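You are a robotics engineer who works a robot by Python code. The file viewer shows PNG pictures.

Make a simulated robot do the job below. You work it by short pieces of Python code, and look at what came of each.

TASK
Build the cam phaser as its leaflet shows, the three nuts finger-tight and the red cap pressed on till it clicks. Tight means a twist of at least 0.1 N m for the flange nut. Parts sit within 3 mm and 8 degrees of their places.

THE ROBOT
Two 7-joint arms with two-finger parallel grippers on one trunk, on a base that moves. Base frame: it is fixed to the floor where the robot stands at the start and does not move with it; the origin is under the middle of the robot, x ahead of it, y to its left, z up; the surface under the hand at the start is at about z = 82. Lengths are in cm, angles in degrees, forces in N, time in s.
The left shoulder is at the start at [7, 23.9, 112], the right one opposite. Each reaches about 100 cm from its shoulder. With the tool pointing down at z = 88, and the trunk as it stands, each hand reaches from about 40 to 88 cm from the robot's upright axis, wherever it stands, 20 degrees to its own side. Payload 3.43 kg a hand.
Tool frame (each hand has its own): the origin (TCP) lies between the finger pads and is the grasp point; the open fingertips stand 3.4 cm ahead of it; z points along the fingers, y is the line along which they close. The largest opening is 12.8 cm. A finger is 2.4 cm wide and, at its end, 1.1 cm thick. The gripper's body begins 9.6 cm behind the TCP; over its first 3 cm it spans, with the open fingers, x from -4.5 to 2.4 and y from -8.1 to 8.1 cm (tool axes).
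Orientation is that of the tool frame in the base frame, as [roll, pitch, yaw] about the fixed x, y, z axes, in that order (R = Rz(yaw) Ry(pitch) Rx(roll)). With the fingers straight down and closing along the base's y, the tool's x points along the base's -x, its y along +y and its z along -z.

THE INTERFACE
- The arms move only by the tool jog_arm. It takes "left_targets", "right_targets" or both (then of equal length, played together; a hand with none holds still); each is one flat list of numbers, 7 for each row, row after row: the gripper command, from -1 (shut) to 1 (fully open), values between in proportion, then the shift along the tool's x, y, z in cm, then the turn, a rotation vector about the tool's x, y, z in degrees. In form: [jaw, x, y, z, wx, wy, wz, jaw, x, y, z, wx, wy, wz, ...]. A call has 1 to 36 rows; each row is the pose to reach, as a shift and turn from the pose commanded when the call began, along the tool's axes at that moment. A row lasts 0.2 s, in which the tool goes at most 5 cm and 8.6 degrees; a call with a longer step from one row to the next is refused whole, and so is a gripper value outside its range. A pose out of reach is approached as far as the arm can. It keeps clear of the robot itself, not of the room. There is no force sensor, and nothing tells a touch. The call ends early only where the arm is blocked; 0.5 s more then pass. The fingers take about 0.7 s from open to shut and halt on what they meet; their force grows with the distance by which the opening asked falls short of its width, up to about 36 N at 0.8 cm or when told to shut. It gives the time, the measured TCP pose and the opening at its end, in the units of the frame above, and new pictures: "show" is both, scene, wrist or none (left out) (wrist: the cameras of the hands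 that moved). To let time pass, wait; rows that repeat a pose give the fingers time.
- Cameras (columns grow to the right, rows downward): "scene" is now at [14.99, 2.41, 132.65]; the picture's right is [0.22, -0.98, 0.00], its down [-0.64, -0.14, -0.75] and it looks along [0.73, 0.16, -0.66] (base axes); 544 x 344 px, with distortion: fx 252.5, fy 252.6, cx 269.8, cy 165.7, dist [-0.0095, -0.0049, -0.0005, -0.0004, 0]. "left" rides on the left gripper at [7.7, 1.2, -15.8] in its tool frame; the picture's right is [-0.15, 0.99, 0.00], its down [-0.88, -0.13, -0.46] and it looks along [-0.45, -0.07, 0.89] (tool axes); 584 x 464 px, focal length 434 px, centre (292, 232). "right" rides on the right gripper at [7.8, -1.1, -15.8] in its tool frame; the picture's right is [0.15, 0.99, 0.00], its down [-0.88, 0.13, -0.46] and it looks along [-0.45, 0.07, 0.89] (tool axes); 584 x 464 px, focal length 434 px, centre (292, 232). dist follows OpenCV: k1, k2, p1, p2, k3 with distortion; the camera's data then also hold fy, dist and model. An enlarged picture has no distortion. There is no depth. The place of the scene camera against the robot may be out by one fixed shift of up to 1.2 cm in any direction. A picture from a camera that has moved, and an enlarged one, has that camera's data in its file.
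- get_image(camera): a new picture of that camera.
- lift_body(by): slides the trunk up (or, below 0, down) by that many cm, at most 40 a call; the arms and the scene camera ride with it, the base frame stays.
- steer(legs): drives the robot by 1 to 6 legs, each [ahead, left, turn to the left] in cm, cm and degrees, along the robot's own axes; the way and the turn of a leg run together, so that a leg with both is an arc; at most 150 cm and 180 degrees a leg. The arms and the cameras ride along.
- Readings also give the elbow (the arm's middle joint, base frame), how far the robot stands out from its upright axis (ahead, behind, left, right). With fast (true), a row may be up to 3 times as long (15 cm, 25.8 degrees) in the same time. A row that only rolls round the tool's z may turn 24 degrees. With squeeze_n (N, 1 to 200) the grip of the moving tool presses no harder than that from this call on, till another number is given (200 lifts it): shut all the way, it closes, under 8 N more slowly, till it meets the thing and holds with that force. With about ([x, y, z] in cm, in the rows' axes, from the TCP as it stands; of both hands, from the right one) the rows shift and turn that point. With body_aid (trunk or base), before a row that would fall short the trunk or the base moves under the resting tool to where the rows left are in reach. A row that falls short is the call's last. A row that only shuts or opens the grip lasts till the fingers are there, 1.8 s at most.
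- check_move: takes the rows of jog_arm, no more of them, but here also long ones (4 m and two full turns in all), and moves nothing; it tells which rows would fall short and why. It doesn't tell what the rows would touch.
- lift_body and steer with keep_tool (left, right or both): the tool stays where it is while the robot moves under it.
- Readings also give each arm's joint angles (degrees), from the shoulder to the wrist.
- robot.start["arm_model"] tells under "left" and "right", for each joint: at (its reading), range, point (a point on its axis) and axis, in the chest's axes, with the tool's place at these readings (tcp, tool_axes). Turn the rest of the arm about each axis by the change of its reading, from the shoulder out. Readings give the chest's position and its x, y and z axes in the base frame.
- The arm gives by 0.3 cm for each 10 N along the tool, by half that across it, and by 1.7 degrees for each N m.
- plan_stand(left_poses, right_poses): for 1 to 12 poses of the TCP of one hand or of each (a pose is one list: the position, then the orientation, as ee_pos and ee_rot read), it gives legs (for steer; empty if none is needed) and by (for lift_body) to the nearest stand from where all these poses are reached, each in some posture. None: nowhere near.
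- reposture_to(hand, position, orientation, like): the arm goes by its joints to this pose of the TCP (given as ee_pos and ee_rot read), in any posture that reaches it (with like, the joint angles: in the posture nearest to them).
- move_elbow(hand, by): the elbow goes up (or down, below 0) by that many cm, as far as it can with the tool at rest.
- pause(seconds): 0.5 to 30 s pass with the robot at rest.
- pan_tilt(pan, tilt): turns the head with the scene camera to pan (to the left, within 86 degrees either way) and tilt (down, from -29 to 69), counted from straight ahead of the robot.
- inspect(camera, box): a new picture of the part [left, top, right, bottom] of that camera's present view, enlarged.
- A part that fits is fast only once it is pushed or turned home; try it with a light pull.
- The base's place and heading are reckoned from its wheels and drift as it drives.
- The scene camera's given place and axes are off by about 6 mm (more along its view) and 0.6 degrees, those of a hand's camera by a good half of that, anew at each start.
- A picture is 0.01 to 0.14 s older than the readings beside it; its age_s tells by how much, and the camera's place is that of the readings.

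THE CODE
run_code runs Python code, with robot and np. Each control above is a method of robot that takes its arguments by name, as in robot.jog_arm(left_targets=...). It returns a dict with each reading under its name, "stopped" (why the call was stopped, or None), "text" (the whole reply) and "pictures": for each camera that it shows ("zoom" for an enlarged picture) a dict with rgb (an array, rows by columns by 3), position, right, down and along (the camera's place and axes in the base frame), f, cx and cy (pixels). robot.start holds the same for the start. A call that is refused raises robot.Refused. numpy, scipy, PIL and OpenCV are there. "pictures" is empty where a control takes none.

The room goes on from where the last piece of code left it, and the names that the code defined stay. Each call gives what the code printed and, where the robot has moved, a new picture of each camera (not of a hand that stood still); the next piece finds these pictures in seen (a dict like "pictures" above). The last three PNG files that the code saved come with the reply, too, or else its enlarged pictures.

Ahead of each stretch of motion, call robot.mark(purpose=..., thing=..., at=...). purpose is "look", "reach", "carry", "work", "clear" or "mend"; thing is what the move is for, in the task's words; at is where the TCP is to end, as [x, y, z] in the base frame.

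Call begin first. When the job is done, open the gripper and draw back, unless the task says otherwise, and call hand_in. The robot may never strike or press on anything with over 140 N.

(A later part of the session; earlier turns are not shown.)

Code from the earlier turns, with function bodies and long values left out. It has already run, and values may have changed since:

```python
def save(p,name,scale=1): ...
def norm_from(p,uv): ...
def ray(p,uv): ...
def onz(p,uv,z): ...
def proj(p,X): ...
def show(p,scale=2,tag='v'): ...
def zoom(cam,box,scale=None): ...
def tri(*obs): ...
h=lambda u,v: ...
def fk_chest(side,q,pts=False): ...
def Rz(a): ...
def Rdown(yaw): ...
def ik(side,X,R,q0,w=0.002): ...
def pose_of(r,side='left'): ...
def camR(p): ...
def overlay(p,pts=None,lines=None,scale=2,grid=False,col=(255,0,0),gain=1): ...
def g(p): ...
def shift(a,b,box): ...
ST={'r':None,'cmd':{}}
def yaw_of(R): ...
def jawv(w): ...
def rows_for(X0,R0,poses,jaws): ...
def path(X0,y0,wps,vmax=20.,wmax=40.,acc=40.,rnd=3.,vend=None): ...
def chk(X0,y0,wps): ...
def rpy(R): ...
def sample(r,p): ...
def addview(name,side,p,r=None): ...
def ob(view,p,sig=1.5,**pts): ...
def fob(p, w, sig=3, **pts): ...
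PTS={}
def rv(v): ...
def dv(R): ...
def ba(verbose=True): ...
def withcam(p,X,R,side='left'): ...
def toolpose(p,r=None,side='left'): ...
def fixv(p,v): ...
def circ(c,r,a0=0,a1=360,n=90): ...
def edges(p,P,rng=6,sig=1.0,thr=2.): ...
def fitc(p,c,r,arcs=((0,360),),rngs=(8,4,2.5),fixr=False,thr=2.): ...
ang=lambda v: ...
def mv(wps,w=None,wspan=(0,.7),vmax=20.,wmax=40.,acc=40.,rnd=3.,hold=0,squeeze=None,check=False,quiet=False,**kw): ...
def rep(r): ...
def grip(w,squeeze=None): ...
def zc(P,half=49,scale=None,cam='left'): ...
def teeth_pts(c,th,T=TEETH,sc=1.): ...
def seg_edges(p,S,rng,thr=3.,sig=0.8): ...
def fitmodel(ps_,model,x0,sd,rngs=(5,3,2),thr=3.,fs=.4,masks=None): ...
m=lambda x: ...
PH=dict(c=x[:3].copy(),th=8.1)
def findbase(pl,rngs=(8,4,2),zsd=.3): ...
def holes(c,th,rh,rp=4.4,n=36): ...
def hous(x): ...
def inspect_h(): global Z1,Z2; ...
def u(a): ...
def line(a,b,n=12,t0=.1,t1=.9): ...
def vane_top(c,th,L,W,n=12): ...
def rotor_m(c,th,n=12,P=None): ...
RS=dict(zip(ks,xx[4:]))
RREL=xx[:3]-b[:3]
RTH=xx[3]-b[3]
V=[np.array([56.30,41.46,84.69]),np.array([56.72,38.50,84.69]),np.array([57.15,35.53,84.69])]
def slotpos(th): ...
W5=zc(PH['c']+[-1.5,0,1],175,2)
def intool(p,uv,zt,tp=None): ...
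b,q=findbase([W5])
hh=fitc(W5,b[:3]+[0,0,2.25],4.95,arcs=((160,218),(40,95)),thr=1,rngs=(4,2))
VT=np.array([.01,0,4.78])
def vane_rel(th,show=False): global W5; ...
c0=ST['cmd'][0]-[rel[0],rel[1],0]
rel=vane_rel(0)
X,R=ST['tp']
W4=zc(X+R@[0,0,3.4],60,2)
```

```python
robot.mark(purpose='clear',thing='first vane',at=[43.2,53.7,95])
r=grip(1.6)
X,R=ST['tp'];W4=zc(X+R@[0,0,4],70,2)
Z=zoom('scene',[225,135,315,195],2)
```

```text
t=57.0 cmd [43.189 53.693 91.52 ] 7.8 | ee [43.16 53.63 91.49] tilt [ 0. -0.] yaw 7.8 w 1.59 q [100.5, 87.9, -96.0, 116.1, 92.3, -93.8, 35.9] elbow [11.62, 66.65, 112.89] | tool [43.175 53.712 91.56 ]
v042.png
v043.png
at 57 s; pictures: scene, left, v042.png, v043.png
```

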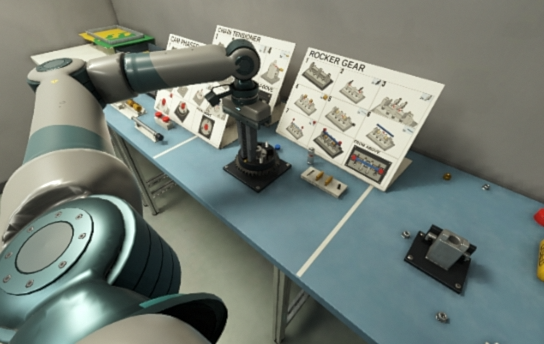

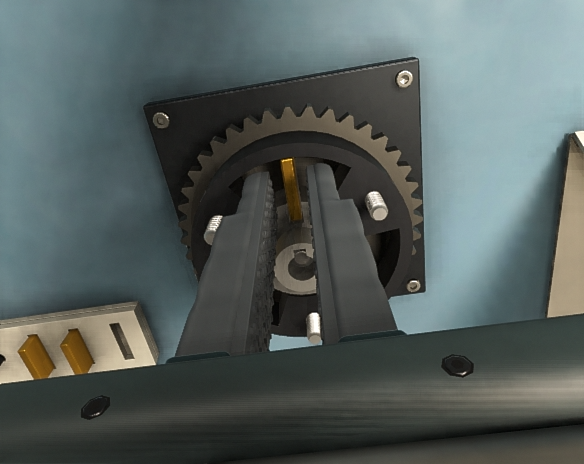

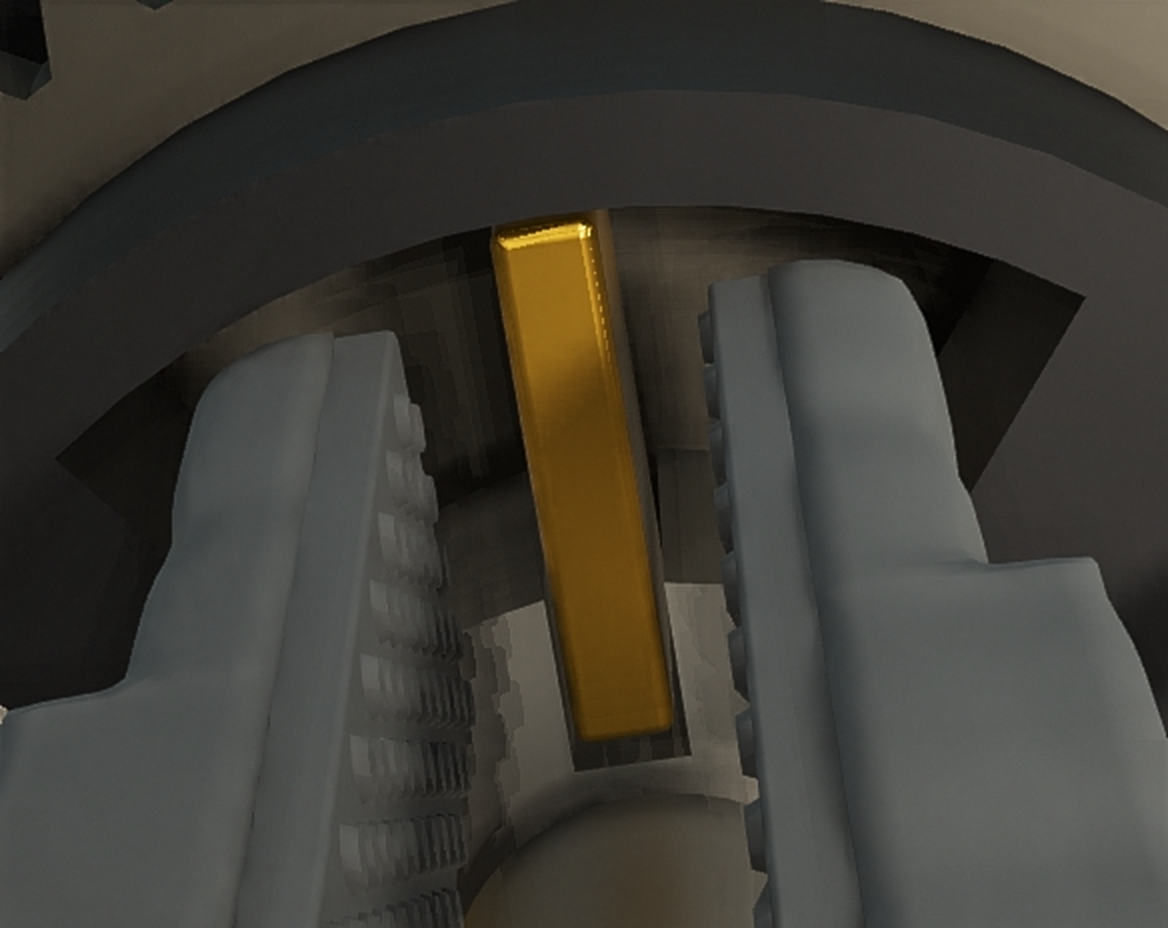

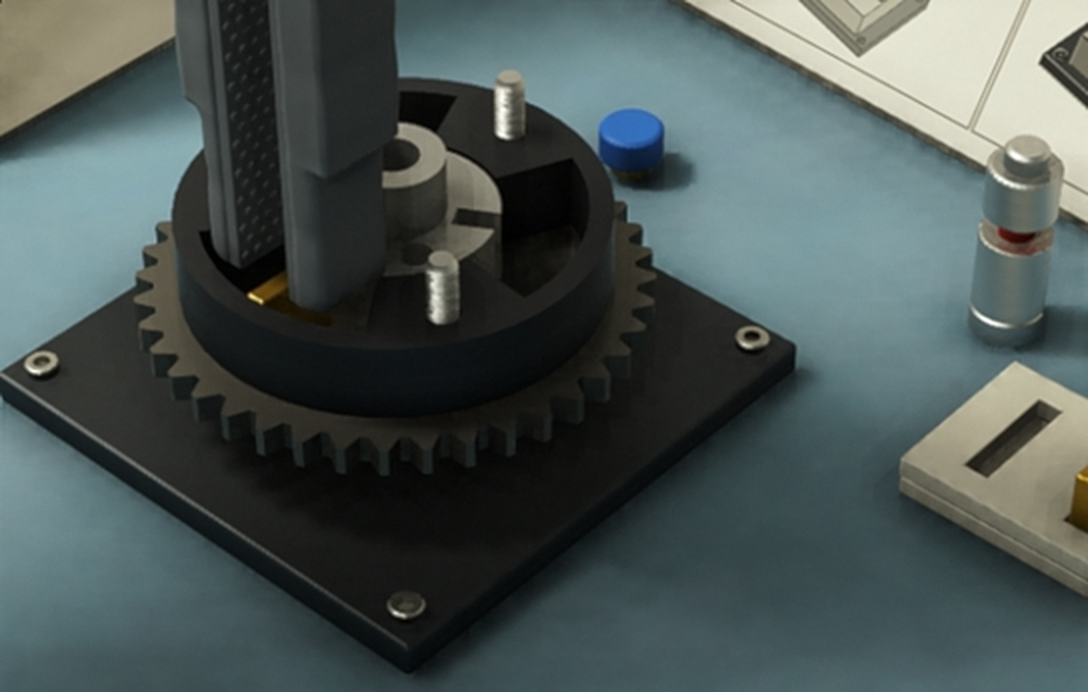

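```python
W5=zc(PH['c']+[-1.5,0,1],175);b,q=findbase([W5]);W6=zc(PH['c']+[0,0,3.8],60)
print('hub',fitc(W6,b[:3]+RREL+[0,0,RS['hh']],.703,rngs=(5,3))[0]-b[:3],RREL,'slot end',onz(W4,[h(575,771),h(691,755)],b[2]+2.2).mean(0)-b[:3]-RREL-1.58*u(b[3]+RTH))
BIAS=np.array([-.02,.04,.03])
X=ST['cmd'][0]
g=V[1]+[0,0,3.4-.72]-BIAS+[0.0,0,-.04]
robot.mark(purpose='reach',thing='second vane',at=list(map(float,g)))
r=mv([([X[0],X[1],95.3],7.8,12),([g[0],g[1],95.3],8.2),(g+[0,0,1.5],8.2,10),(g,8.2,3)],w=1.8,wspan=(.2,.6),rnd=2.5)
W1=zc(V[1],60,2)
```

```text
hub [0.029 0.022 3.862] [0.035 0.016 2.2  ] slot end [0.013 0.008 0.   ]
t=60.1 cmd [56.74 38.46 87.3 ] 8.2 | ee [56.79 38.55 87.32] tilt [-0.198 -0.03 ] yaw 8.5 w 1.67 q [94.6, 61.2, -98.9, 106.4, 90.8, -84.6, 53.4] elbow [30.38, 60.18, 114.26] | tool [56.782 38.566 87.34 ]
v044.png
at 60 s; pictures: scene, left, v044.png
```

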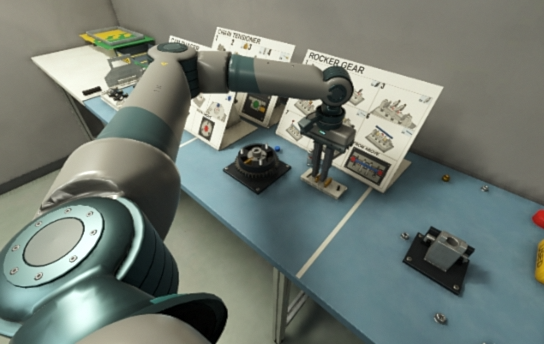

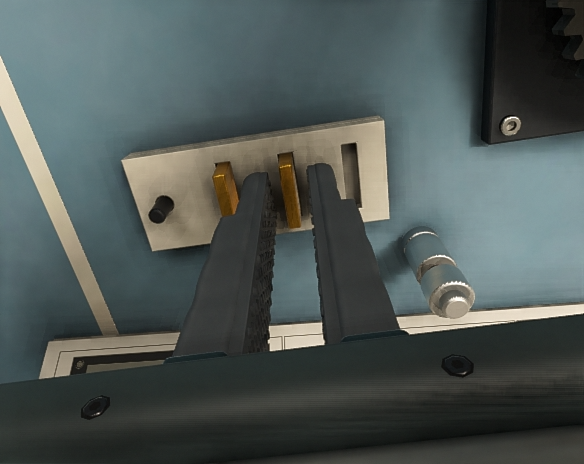

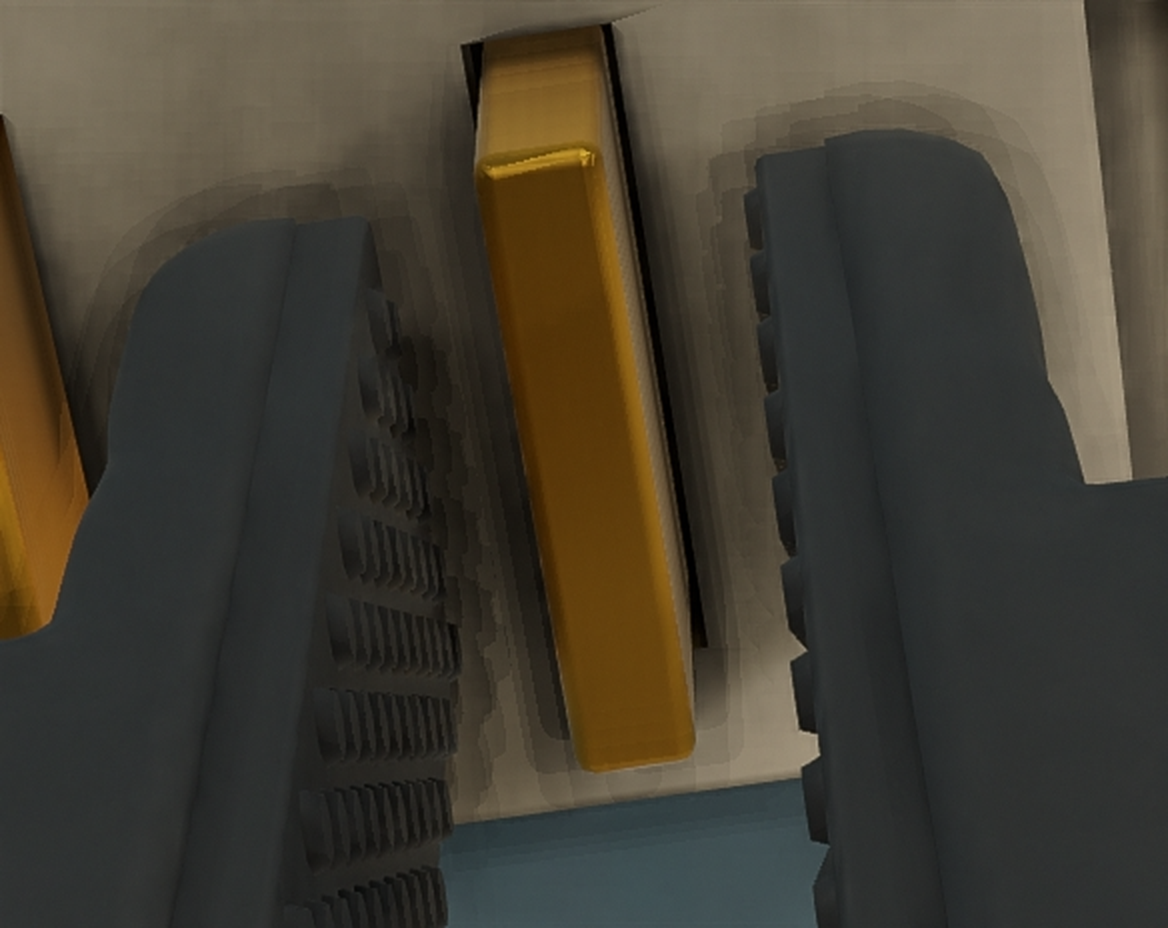

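```python
print(intool(W1,[h(476,170),h(602,152),h(580,772),h(694,756)],2.65))
r=grip(0)
RREL=np.array([.033,.02,2.2])
def carry_vane(th,yaw,name):
    X=ST['cmd'][0];sp=PH['c']+RREL+3.265*u(th)-BIAS-Rdown(yaw)@VT
    robot.mark(purpose='carry',thing=name,at=[float(sp[0]),float(sp[1]),91.5])
    return mv([([X[0],X[1],89],8.2,5),([X[0],X[1],96],8.2,14),([sp[0],sp[1],96],yaw),([sp[0],sp[1],94.0],yaw,7),([sp[0],sp[1],93.05],yaw,1.6)],rnd=2.5)
r=carry_vane(67.8,67.8,'second vane')
X,R=ST['tp'];W4=zc(X+R@[0,0,3.4],60,2)
rel=vane_rel(240,True)
```

```text
[[ 1.55  -0.322  2.65 ]
 [ 1.546  0.251  2.65 ]
 [-1.518 -0.333  2.65 ]
 [-1.518  0.223  2.65 ]]
t=60.7 cmd [56.74 38.46 87.3 ] 8.2 | ee [56.65 38.32 87.55] tilt [-0.198 -0.029] yaw 8.4 w 0.48 q [94.5, 61.1, -98.9, 106.4, 90.8, -84.7, 53.4] elbow [30.4, 59.95, 114.51] | tool [56.736 38.457 87.535]
t=64.3 cmd [47.67  57.172 93.05 ] 67.8 | ee [47.77 57.26 92.97] tilt [-0.092  0.038] yaw 67.6 w 0.48 q [98.6, 83.5, -93.9, 104.5, 92.1, -94.3, 88.8] elbow [15.23, 65.96, 114.29] | tool [47.737 57.274 93.072]
v045.png
v046.png
base [46.383 54.179 85.794  7.997] (126, 151, 0.24) rel [0.05  0.052 0.297] radial 0.067 side -0.027 yaw err 0.03 true tool-cmd [0.063 0.082 0.007]
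at 64 s; pictures: scene, left, v045.png, v046.png
```

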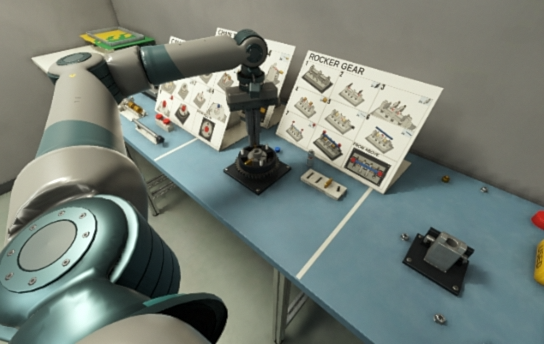

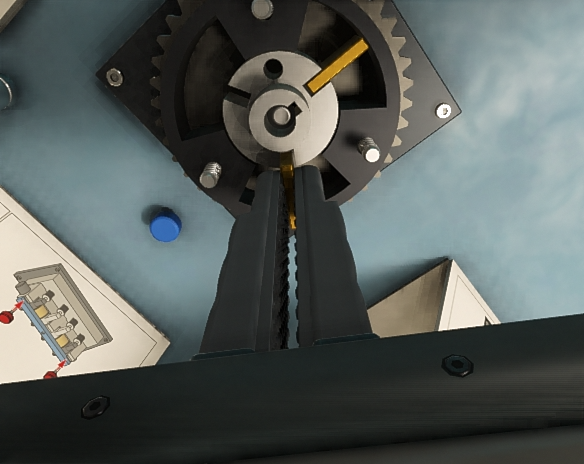

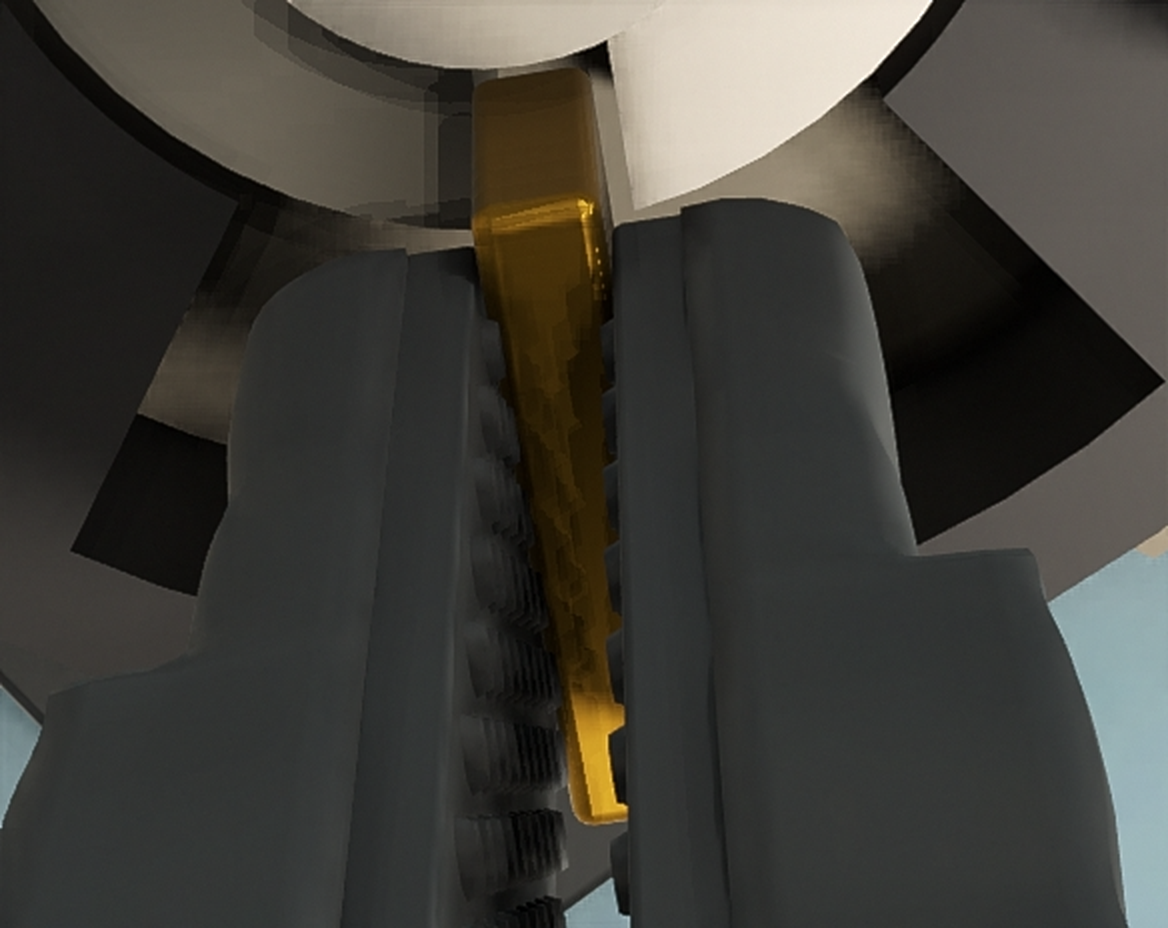

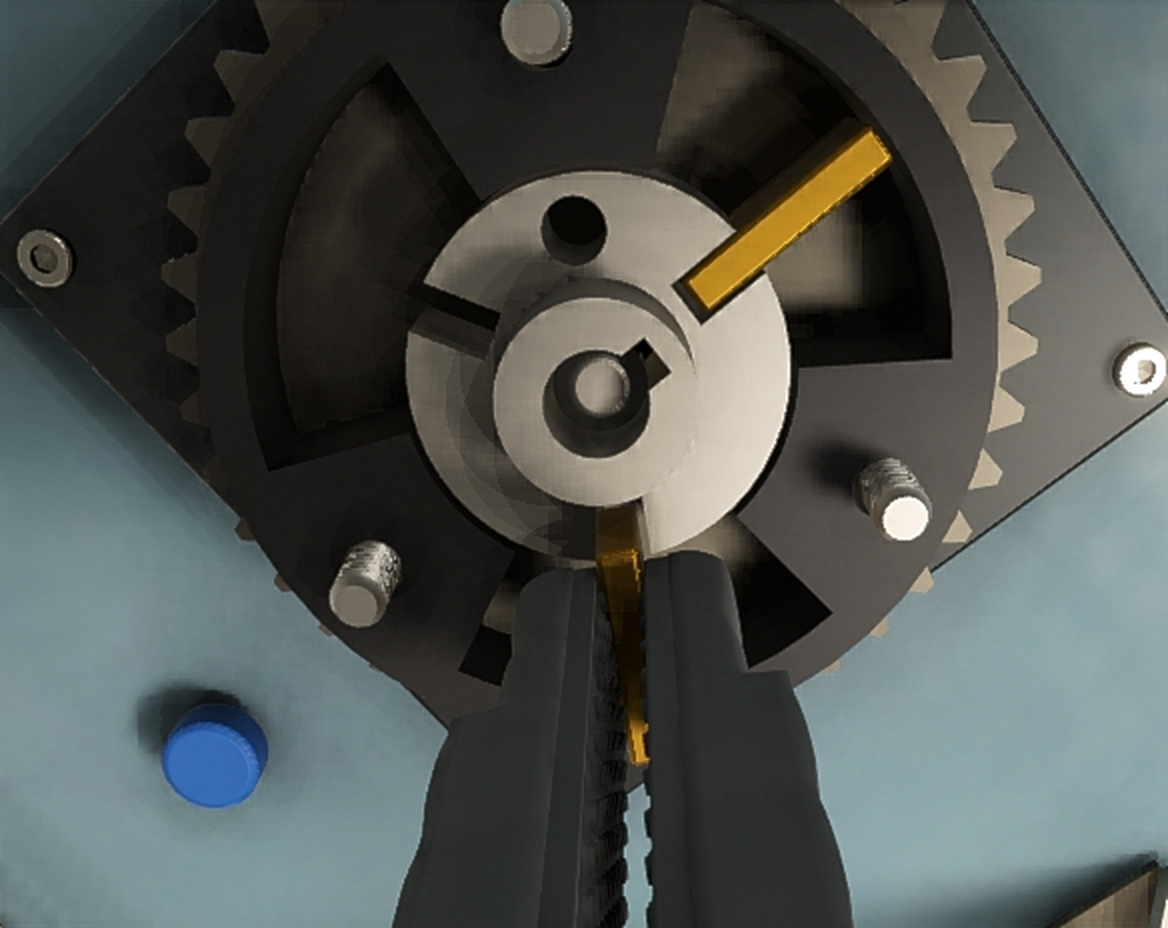

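```python
def rotor_rel(th):
    X,R=ST['tp'];Zr=zc(PH['c']+[0,0,2.2],85)
    b,q=findbase([W5]);c=b[:3]+RREL
    xr,q=fitmodel([Zr],lambda x:rotor_m(x[:3],x[3]),np.r_[c,b[3]+RTH],[1,1,.03,10],(5,3,2),thr=1.5)
    e=u(xr[3]+th);rel=X+R@VT-(xr[:3]+3.265*e)
    print('rotor',xr,q,xr[:3]-b[:3],xr[3]-b[3],'radial %.3f side %.3f'%(rel@e,rel@np.array([-e[1],e[0],0])),'yaw err %.2f'%((yaw_of(R)-xr[3]-th+90)%180-90))
    return rel
print(intool(W4,[h(472,218),h(594,200),h(574,824),h(600,826)],2.65),intool(W4,[h(474,84),h(590,67)],4.78))
VT=np.array([0,0,4.78])
rel2=rotor_rel(240);print(rel2)
```

```text
[[ 1.549 -0.27   2.65 ]
 [ 1.548  0.286  2.65 ]
 [-1.538 -0.289  2.65 ]
 [-1.568 -0.167  2.65 ]] [[ 1.533 -0.311  4.78 ]
 [ 1.53   0.27   4.78 ]]
rotor [ 46.432  54.205  87.998 187.761] (163, 166, 0.04) [0.048 0.026 2.203] 179.7640755663232 radial 0.066 side -0.020 yaw err -0.06
[0.044 0.054 0.294]
at 64 s; pictures: 146_zoom.png
```

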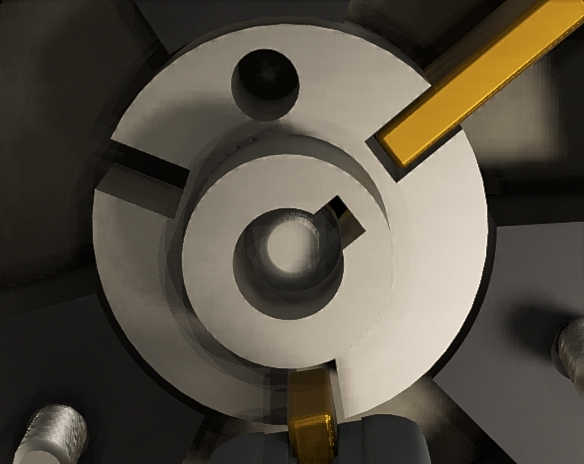

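```python
c0=ST['cmd'][0]+[-.005,-.035,0];yw=ST['cmd'][1]
r=mv([([c0[0],c0[1],92.6],yw,1.2),([c0[0],c0[1],91.52],yw,2.5)],vmax=2.5,rnd=.05)
rel=vane_rel(240)
X,R=ST['tp'];W4=zc(X+R@[0,0,3.4],60,2)
```

```text
t=65.6 cmd [47.665 57.137 91.52 ] 67.8 | ee [47.66 57.17 91.5 ] tilt [-0.185  0.076] yaw 67.6 w 0.48 q [97.0, 83.6, -94.5, 104.7, 91.4, -92.3, 88.8] elbow [14.67, 66.3, 113.84] | tool [47.645 57.189 91.471]
base [46.314 54.147 85.716  8.034] (115, 139, 0.22) rel [ 0.031  0.011 -1.225] radial 0.022 side -0.025 yaw err 0.01 true tool-cmd [0.046 0.065 0.015]
v047.png
at 66 s; pictures: scene, left, v047.png
```

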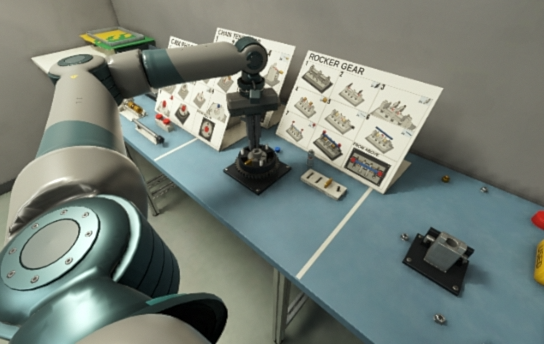

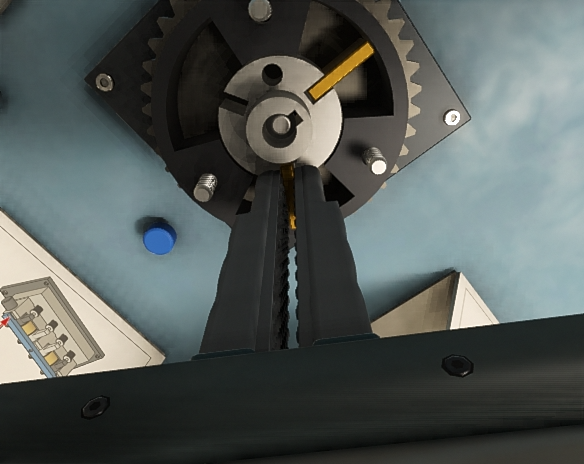

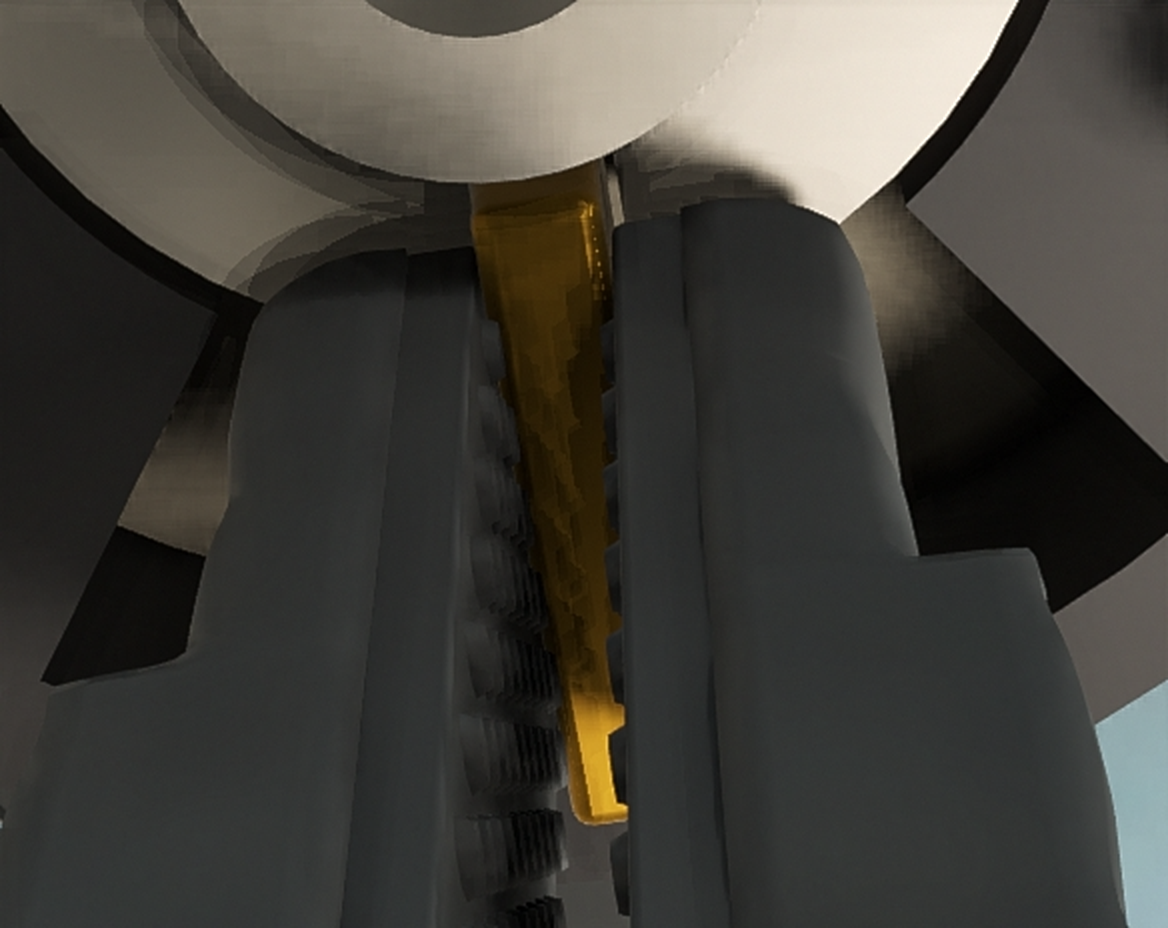

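```python
robot.mark(purpose='clear',thing='second vane',at=[47.7,57.1,95])
r=grip(1.6)
X,R=ST['tp'];W4=zc(X+R@[0,0,4],70,2)
X=ST['cmd'][0]
g=V[2]+[0,0,3.4-.72]-BIAS+[-.02,-.04,-.04]
robot.mark(purpose='reach',thing='third vane',at=list(map(float,g)))
r=mv([([X[0],X[1],95.3],67.8,12),([g[0],g[1],95.3],8.2),(g+[0,0,1.5],8.2,10),(g,8.2,3)],rnd=2.5)
W1=zc(V[2],60,2)
```

```text
t=66.2 cmd [47.665 57.137 91.52 ] 67.8 | ee [47.61 57.18 91.5 ] tilt [-0.223 -0.016] yaw 67.6 w 1.57 q [97.0, 83.7, -94.5, 104.7, 91.4, -92.3, 88.7] elbow [14.94, 66.33, 113.64] | tool [47.597 57.2   91.468]
v048.png
t=69.8 cmd [57.15 35.45 87.3 ] 8.2 | ee [57.11 35.51 87.34] tilt [-0.029  0.198] yaw 8.2 w 1.57 q [93.9, 58.1, -98.0, 107.4, 90.3, -84.9, 57.4] elbow [32.5, 58.66, 114.12] | tool [57.133 35.462 87.389]
v049.png
at 70 s; pictures: scene, left, v048.png, v049.png
```

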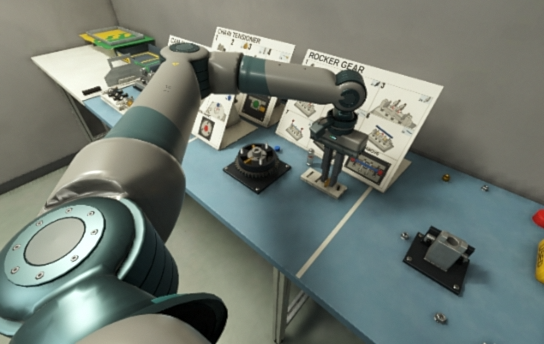

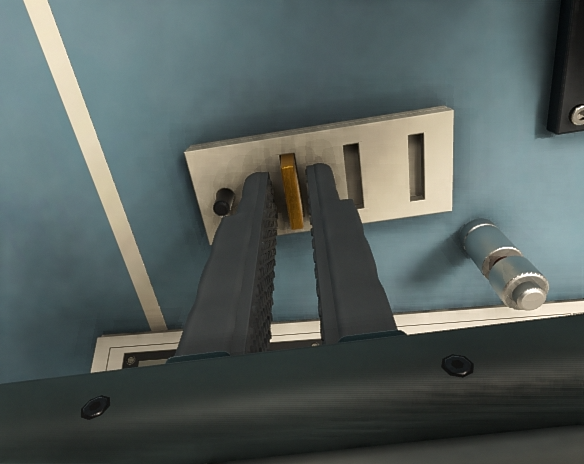

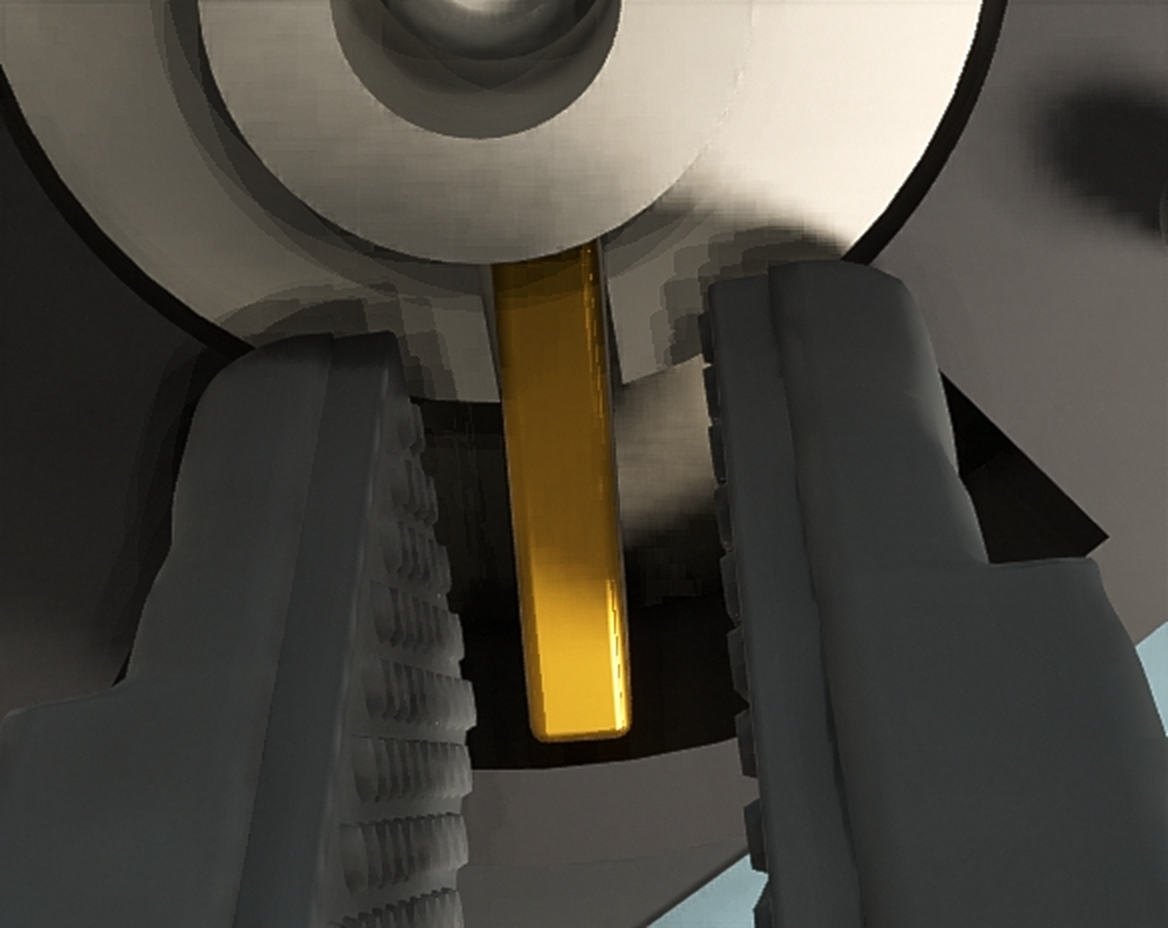

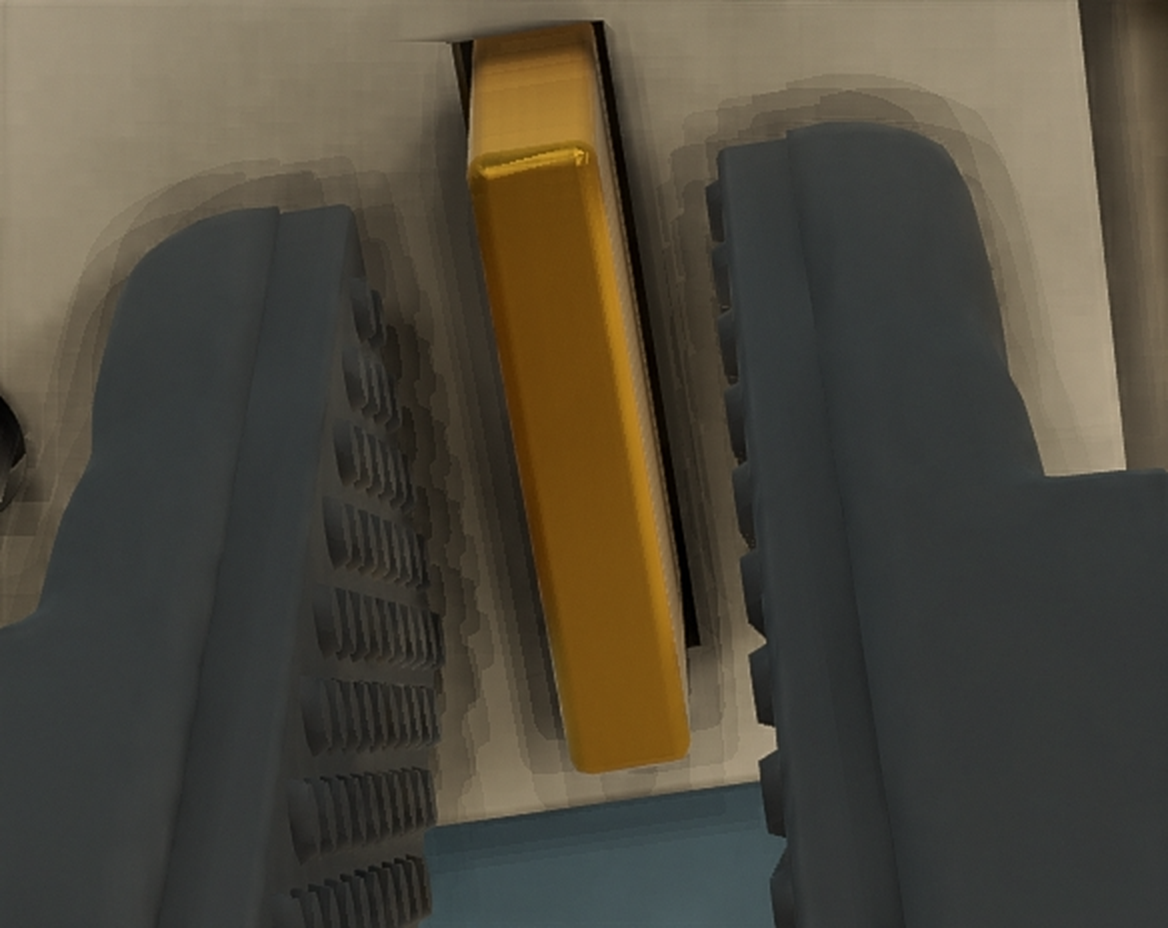

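```python
print(intool(W1,[h(469,168),h(596,151),h(574,774),h(689,757)],2.65))
r=grip(0)
VT=np.array([-.02,0,4.78])
r=carry_vane(307.8,-52.2,'third vane')
X,R=ST['tp'];W4=zc(X+R@[0,0,3.4],60,2)
rel=vane_rel(120,True);rel2=rotor_rel(120)
```

```text
[[ 1.501 -0.238  2.65 ]
 [ 1.492  0.339  2.65 ]
 [-1.594 -0.241  2.65 ]
 [-1.589  0.321  2.65 ]]
t=70.3 cmd [57.15 35.45 87.3 ] 8.2 | ee [57.1  35.56 87.35] tilt [-0.029  0.198] yaw 8.2 w 0.48 q [93.9, 58.1, -98.0, 107.4, 90.3, -84.9, 57.3] elbow [32.27, 58.97, 114.24] | tool [57.126 35.512 87.401]
t=73.9 cmd [48.422 51.576 93.05 ] -52.2 | ee [48.47 51.5  93.11] tilt [-0.079 -0.061] yaw -52.1 w 0.48 q [100.3, 80.0, -95.8, 110.2, 93.1, -93.4, -21.8] elbow [17.38, 65.43, 114.79] | tool [48.423 51.56  93.13 ]
v050.png
v051.png
base [46.353 54.159 85.833  8.088] (145, 158, 0.02) rel [ 0.057 -0.059  0.317] radial 0.081 side 0.009 yaw err 0.22 true tool-cmd [ 0.028 -0.015  0.027]
rotor [ 46.413  54.191  88.044 187.703] (160, 165, 0.03) [0.059 0.031 2.211] 179.61522101368735 radial 0.074 side -0.015 yaw err 0.28
at 74 s; pictures: scene, left, v050.png, v051.png
```

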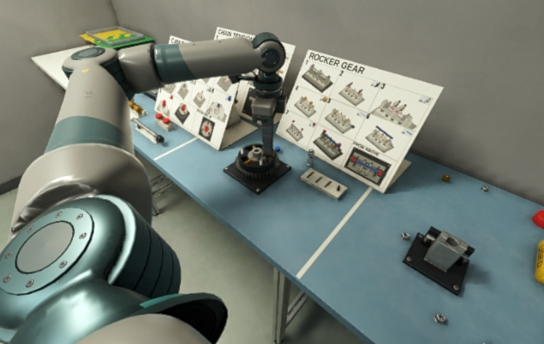

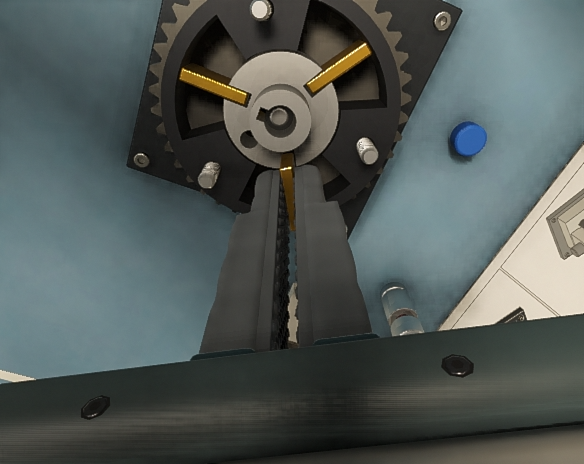

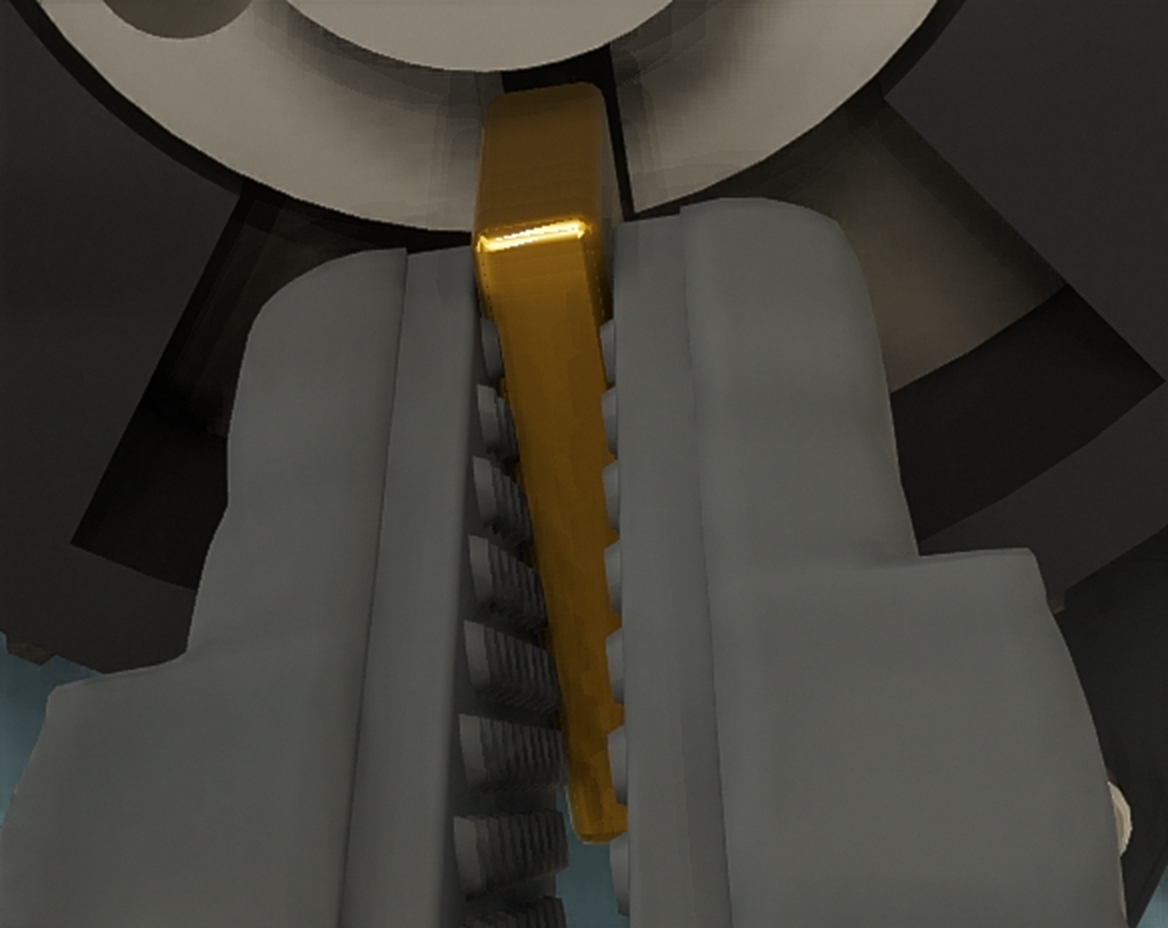

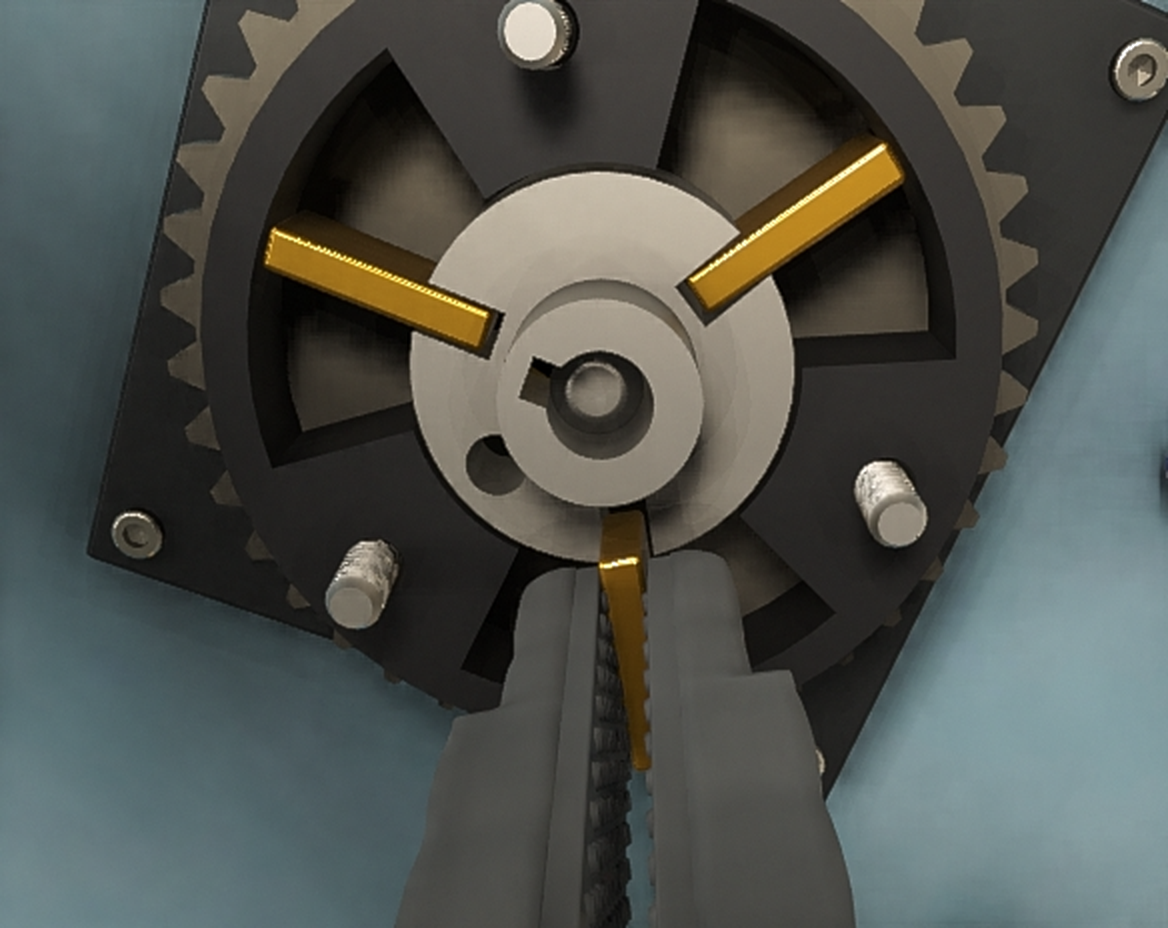

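```python
T1=intool(W4,[h(472,244),h(594,225),h(577,840),h(605,843)],2.65);B1=intool(W4,[h(486,98),h(603,82)],4.78);print(T1,B1)
VT=np.array([B1[:,0].mean()-1.55,B1[:,1].mean(),4.78]);print(VT)
rel2=rotor_rel(120);print(rel2)
Z=zoom('scene',[225,135,315,195],2)
```

```text
[[ 1.429 -0.29   2.65 ]
 [ 1.432  0.268  2.65 ]
 [-1.626 -0.288  2.65 ]
 [-1.663 -0.157  2.65 ]] [[ 1.453 -0.264  4.78 ]
 [ 1.445  0.322  4.78 ]]
[-0.101  0.029  4.78 ]
rotor [ 46.413  54.191  88.045 187.706] (160, 164, 0.05) [0.06  0.031 2.211] 179.61808023294606 radial 0.155 side 0.014 yaw err 0.27
[ 0.105 -0.114  0.305]
v052.png
at 74 s; pictures: v052.png
```

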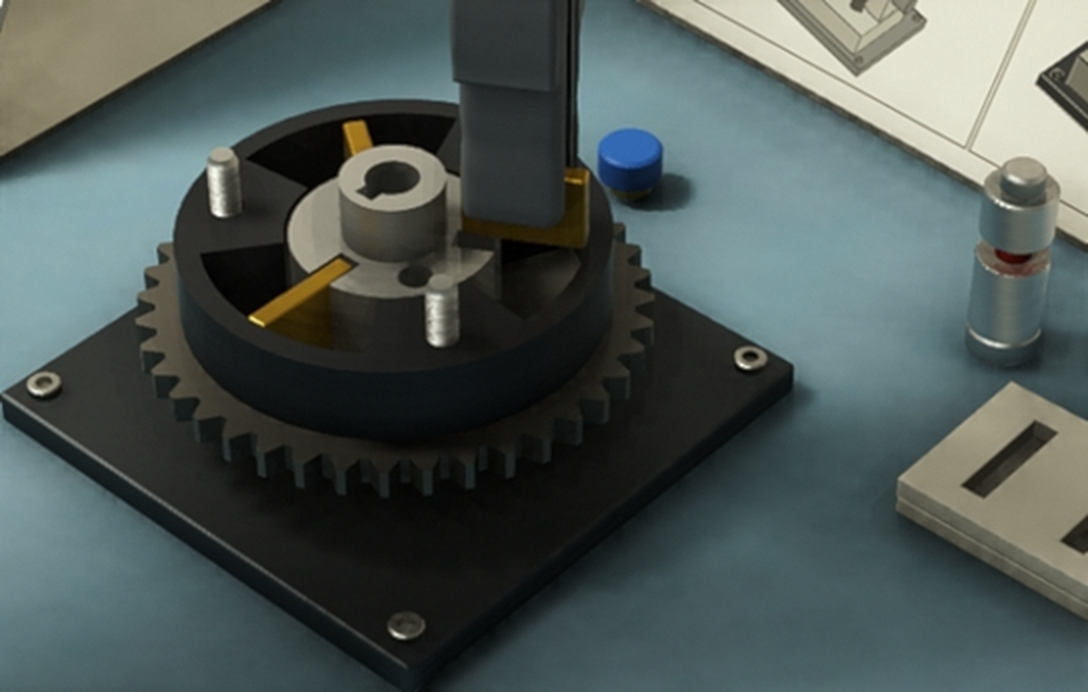

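```python
c0=ST['cmd'][0]+[-.092,.09,0];yw=ST['cmd'][1]-.2
r=mv([([c0[0],c0[1],92.97],yw,.5),([c0[0],c0[1],92.6],yw,1.1),([c0[0],c0[1],91.52],yw,2.5)],vmax=2.5,rnd=.05)
rel=vane_rel(120)
X,R=ST['tp'];W4=zc(X+R@[0,0,3.4],60,2)
```

```text
t=75.5 cmd [48.33  51.666 91.52 ] -52.4 | ee [48.28 51.67 91.53] tilt [-0.14   0.019] yaw -52.6 w 0.48 q [98.6, 80.4, -96.3, 110.6, 92.0, -91.5, -22.4] elbow [17.26, 65.78, 114.01] | tool [48.309 51.69  91.535]
base [46.397 54.183 85.797  8.119] (127, 145, 0.02) rel [-0.035  0.007 -1.242] radial -0.027 side -0.023 yaw err -0.30 true tool-cmd [-0.038  0.    -0.002]
v053.png
at 75 s; pictures: scene, left, v053.png
```

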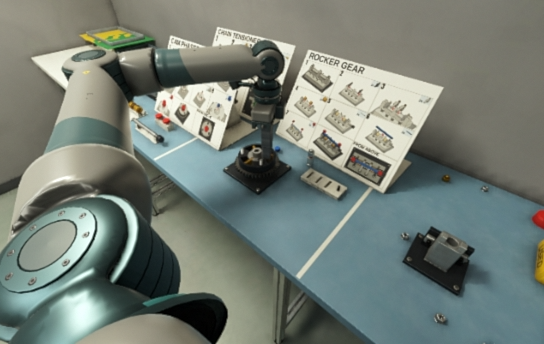

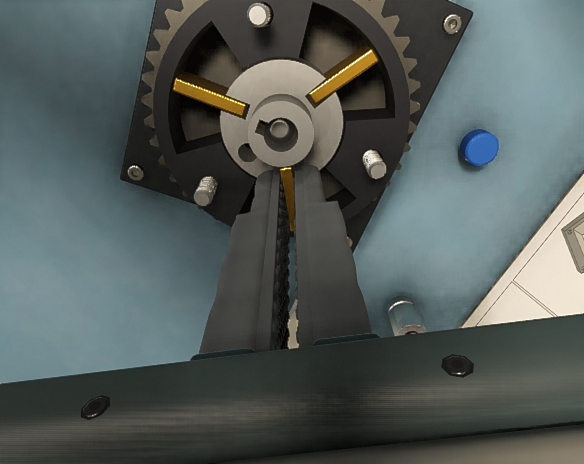

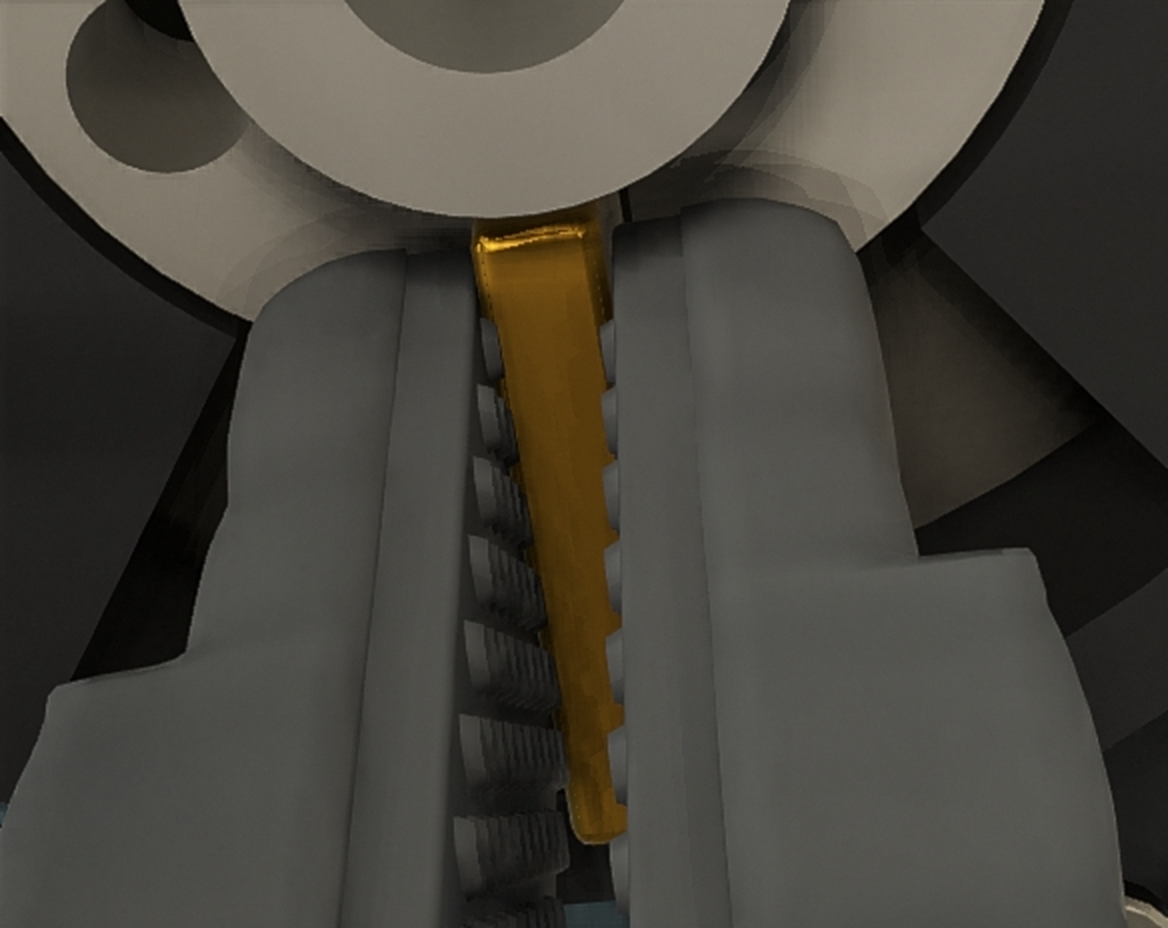

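```python
robot.mark(purpose='clear',thing='third vane',at=[48.3,51.7,95])
r=grip(1.6)
X,R=ST['tp'];W4=zc(X+R@[0,0,4],70,2)
X=ST['cmd'][0];pin=PTS['pin'].copy();yw=25
g=pin-Rdown(yw)@[-.755,0,3.4-.72]-[0,.03,.04]
robot.mark(purpose='reach',thing='lock pin',at=list(map(float,g)))
r=mv([([X[0],X[1],95.3],-52.4,12),([g[0],g[1],95.3],yw),(g+[0,0,1.5],yw,10),(g,yw,2.5)],rnd=2.5,w=1.9,wspan=(.2,.5))
W1=zc(pin,50,2)
```

```text
t=76.4 cmd [48.33  51.666 91.52 ] -52.4 | ee [48.32 51.72 91.51] tilt [-0.28   0.037] yaw -52.5 w 1.59 q [98.6, 80.4, -96.3, 110.3, 92.1, -91.6, -22.6] elbow [17.26, 65.78, 114.01] | tool [48.395 51.653 91.473]
v054.png
t=80.5 cmd [56.927 31.9   87.261] 25.0 | ee [56.91 31.91 87.33] tilt [-0.175  0.139] yaw 25.0 w 1.89 q [94.8, 54.8, -99.4, 109.1, 90.8, -83.9, 79.0] elbow [34.78, 56.97, 114.62] | tool [56.912 31.879 87.311]
v055.png
at 80 s; pictures: scene, left, v054.png, v055.png
```

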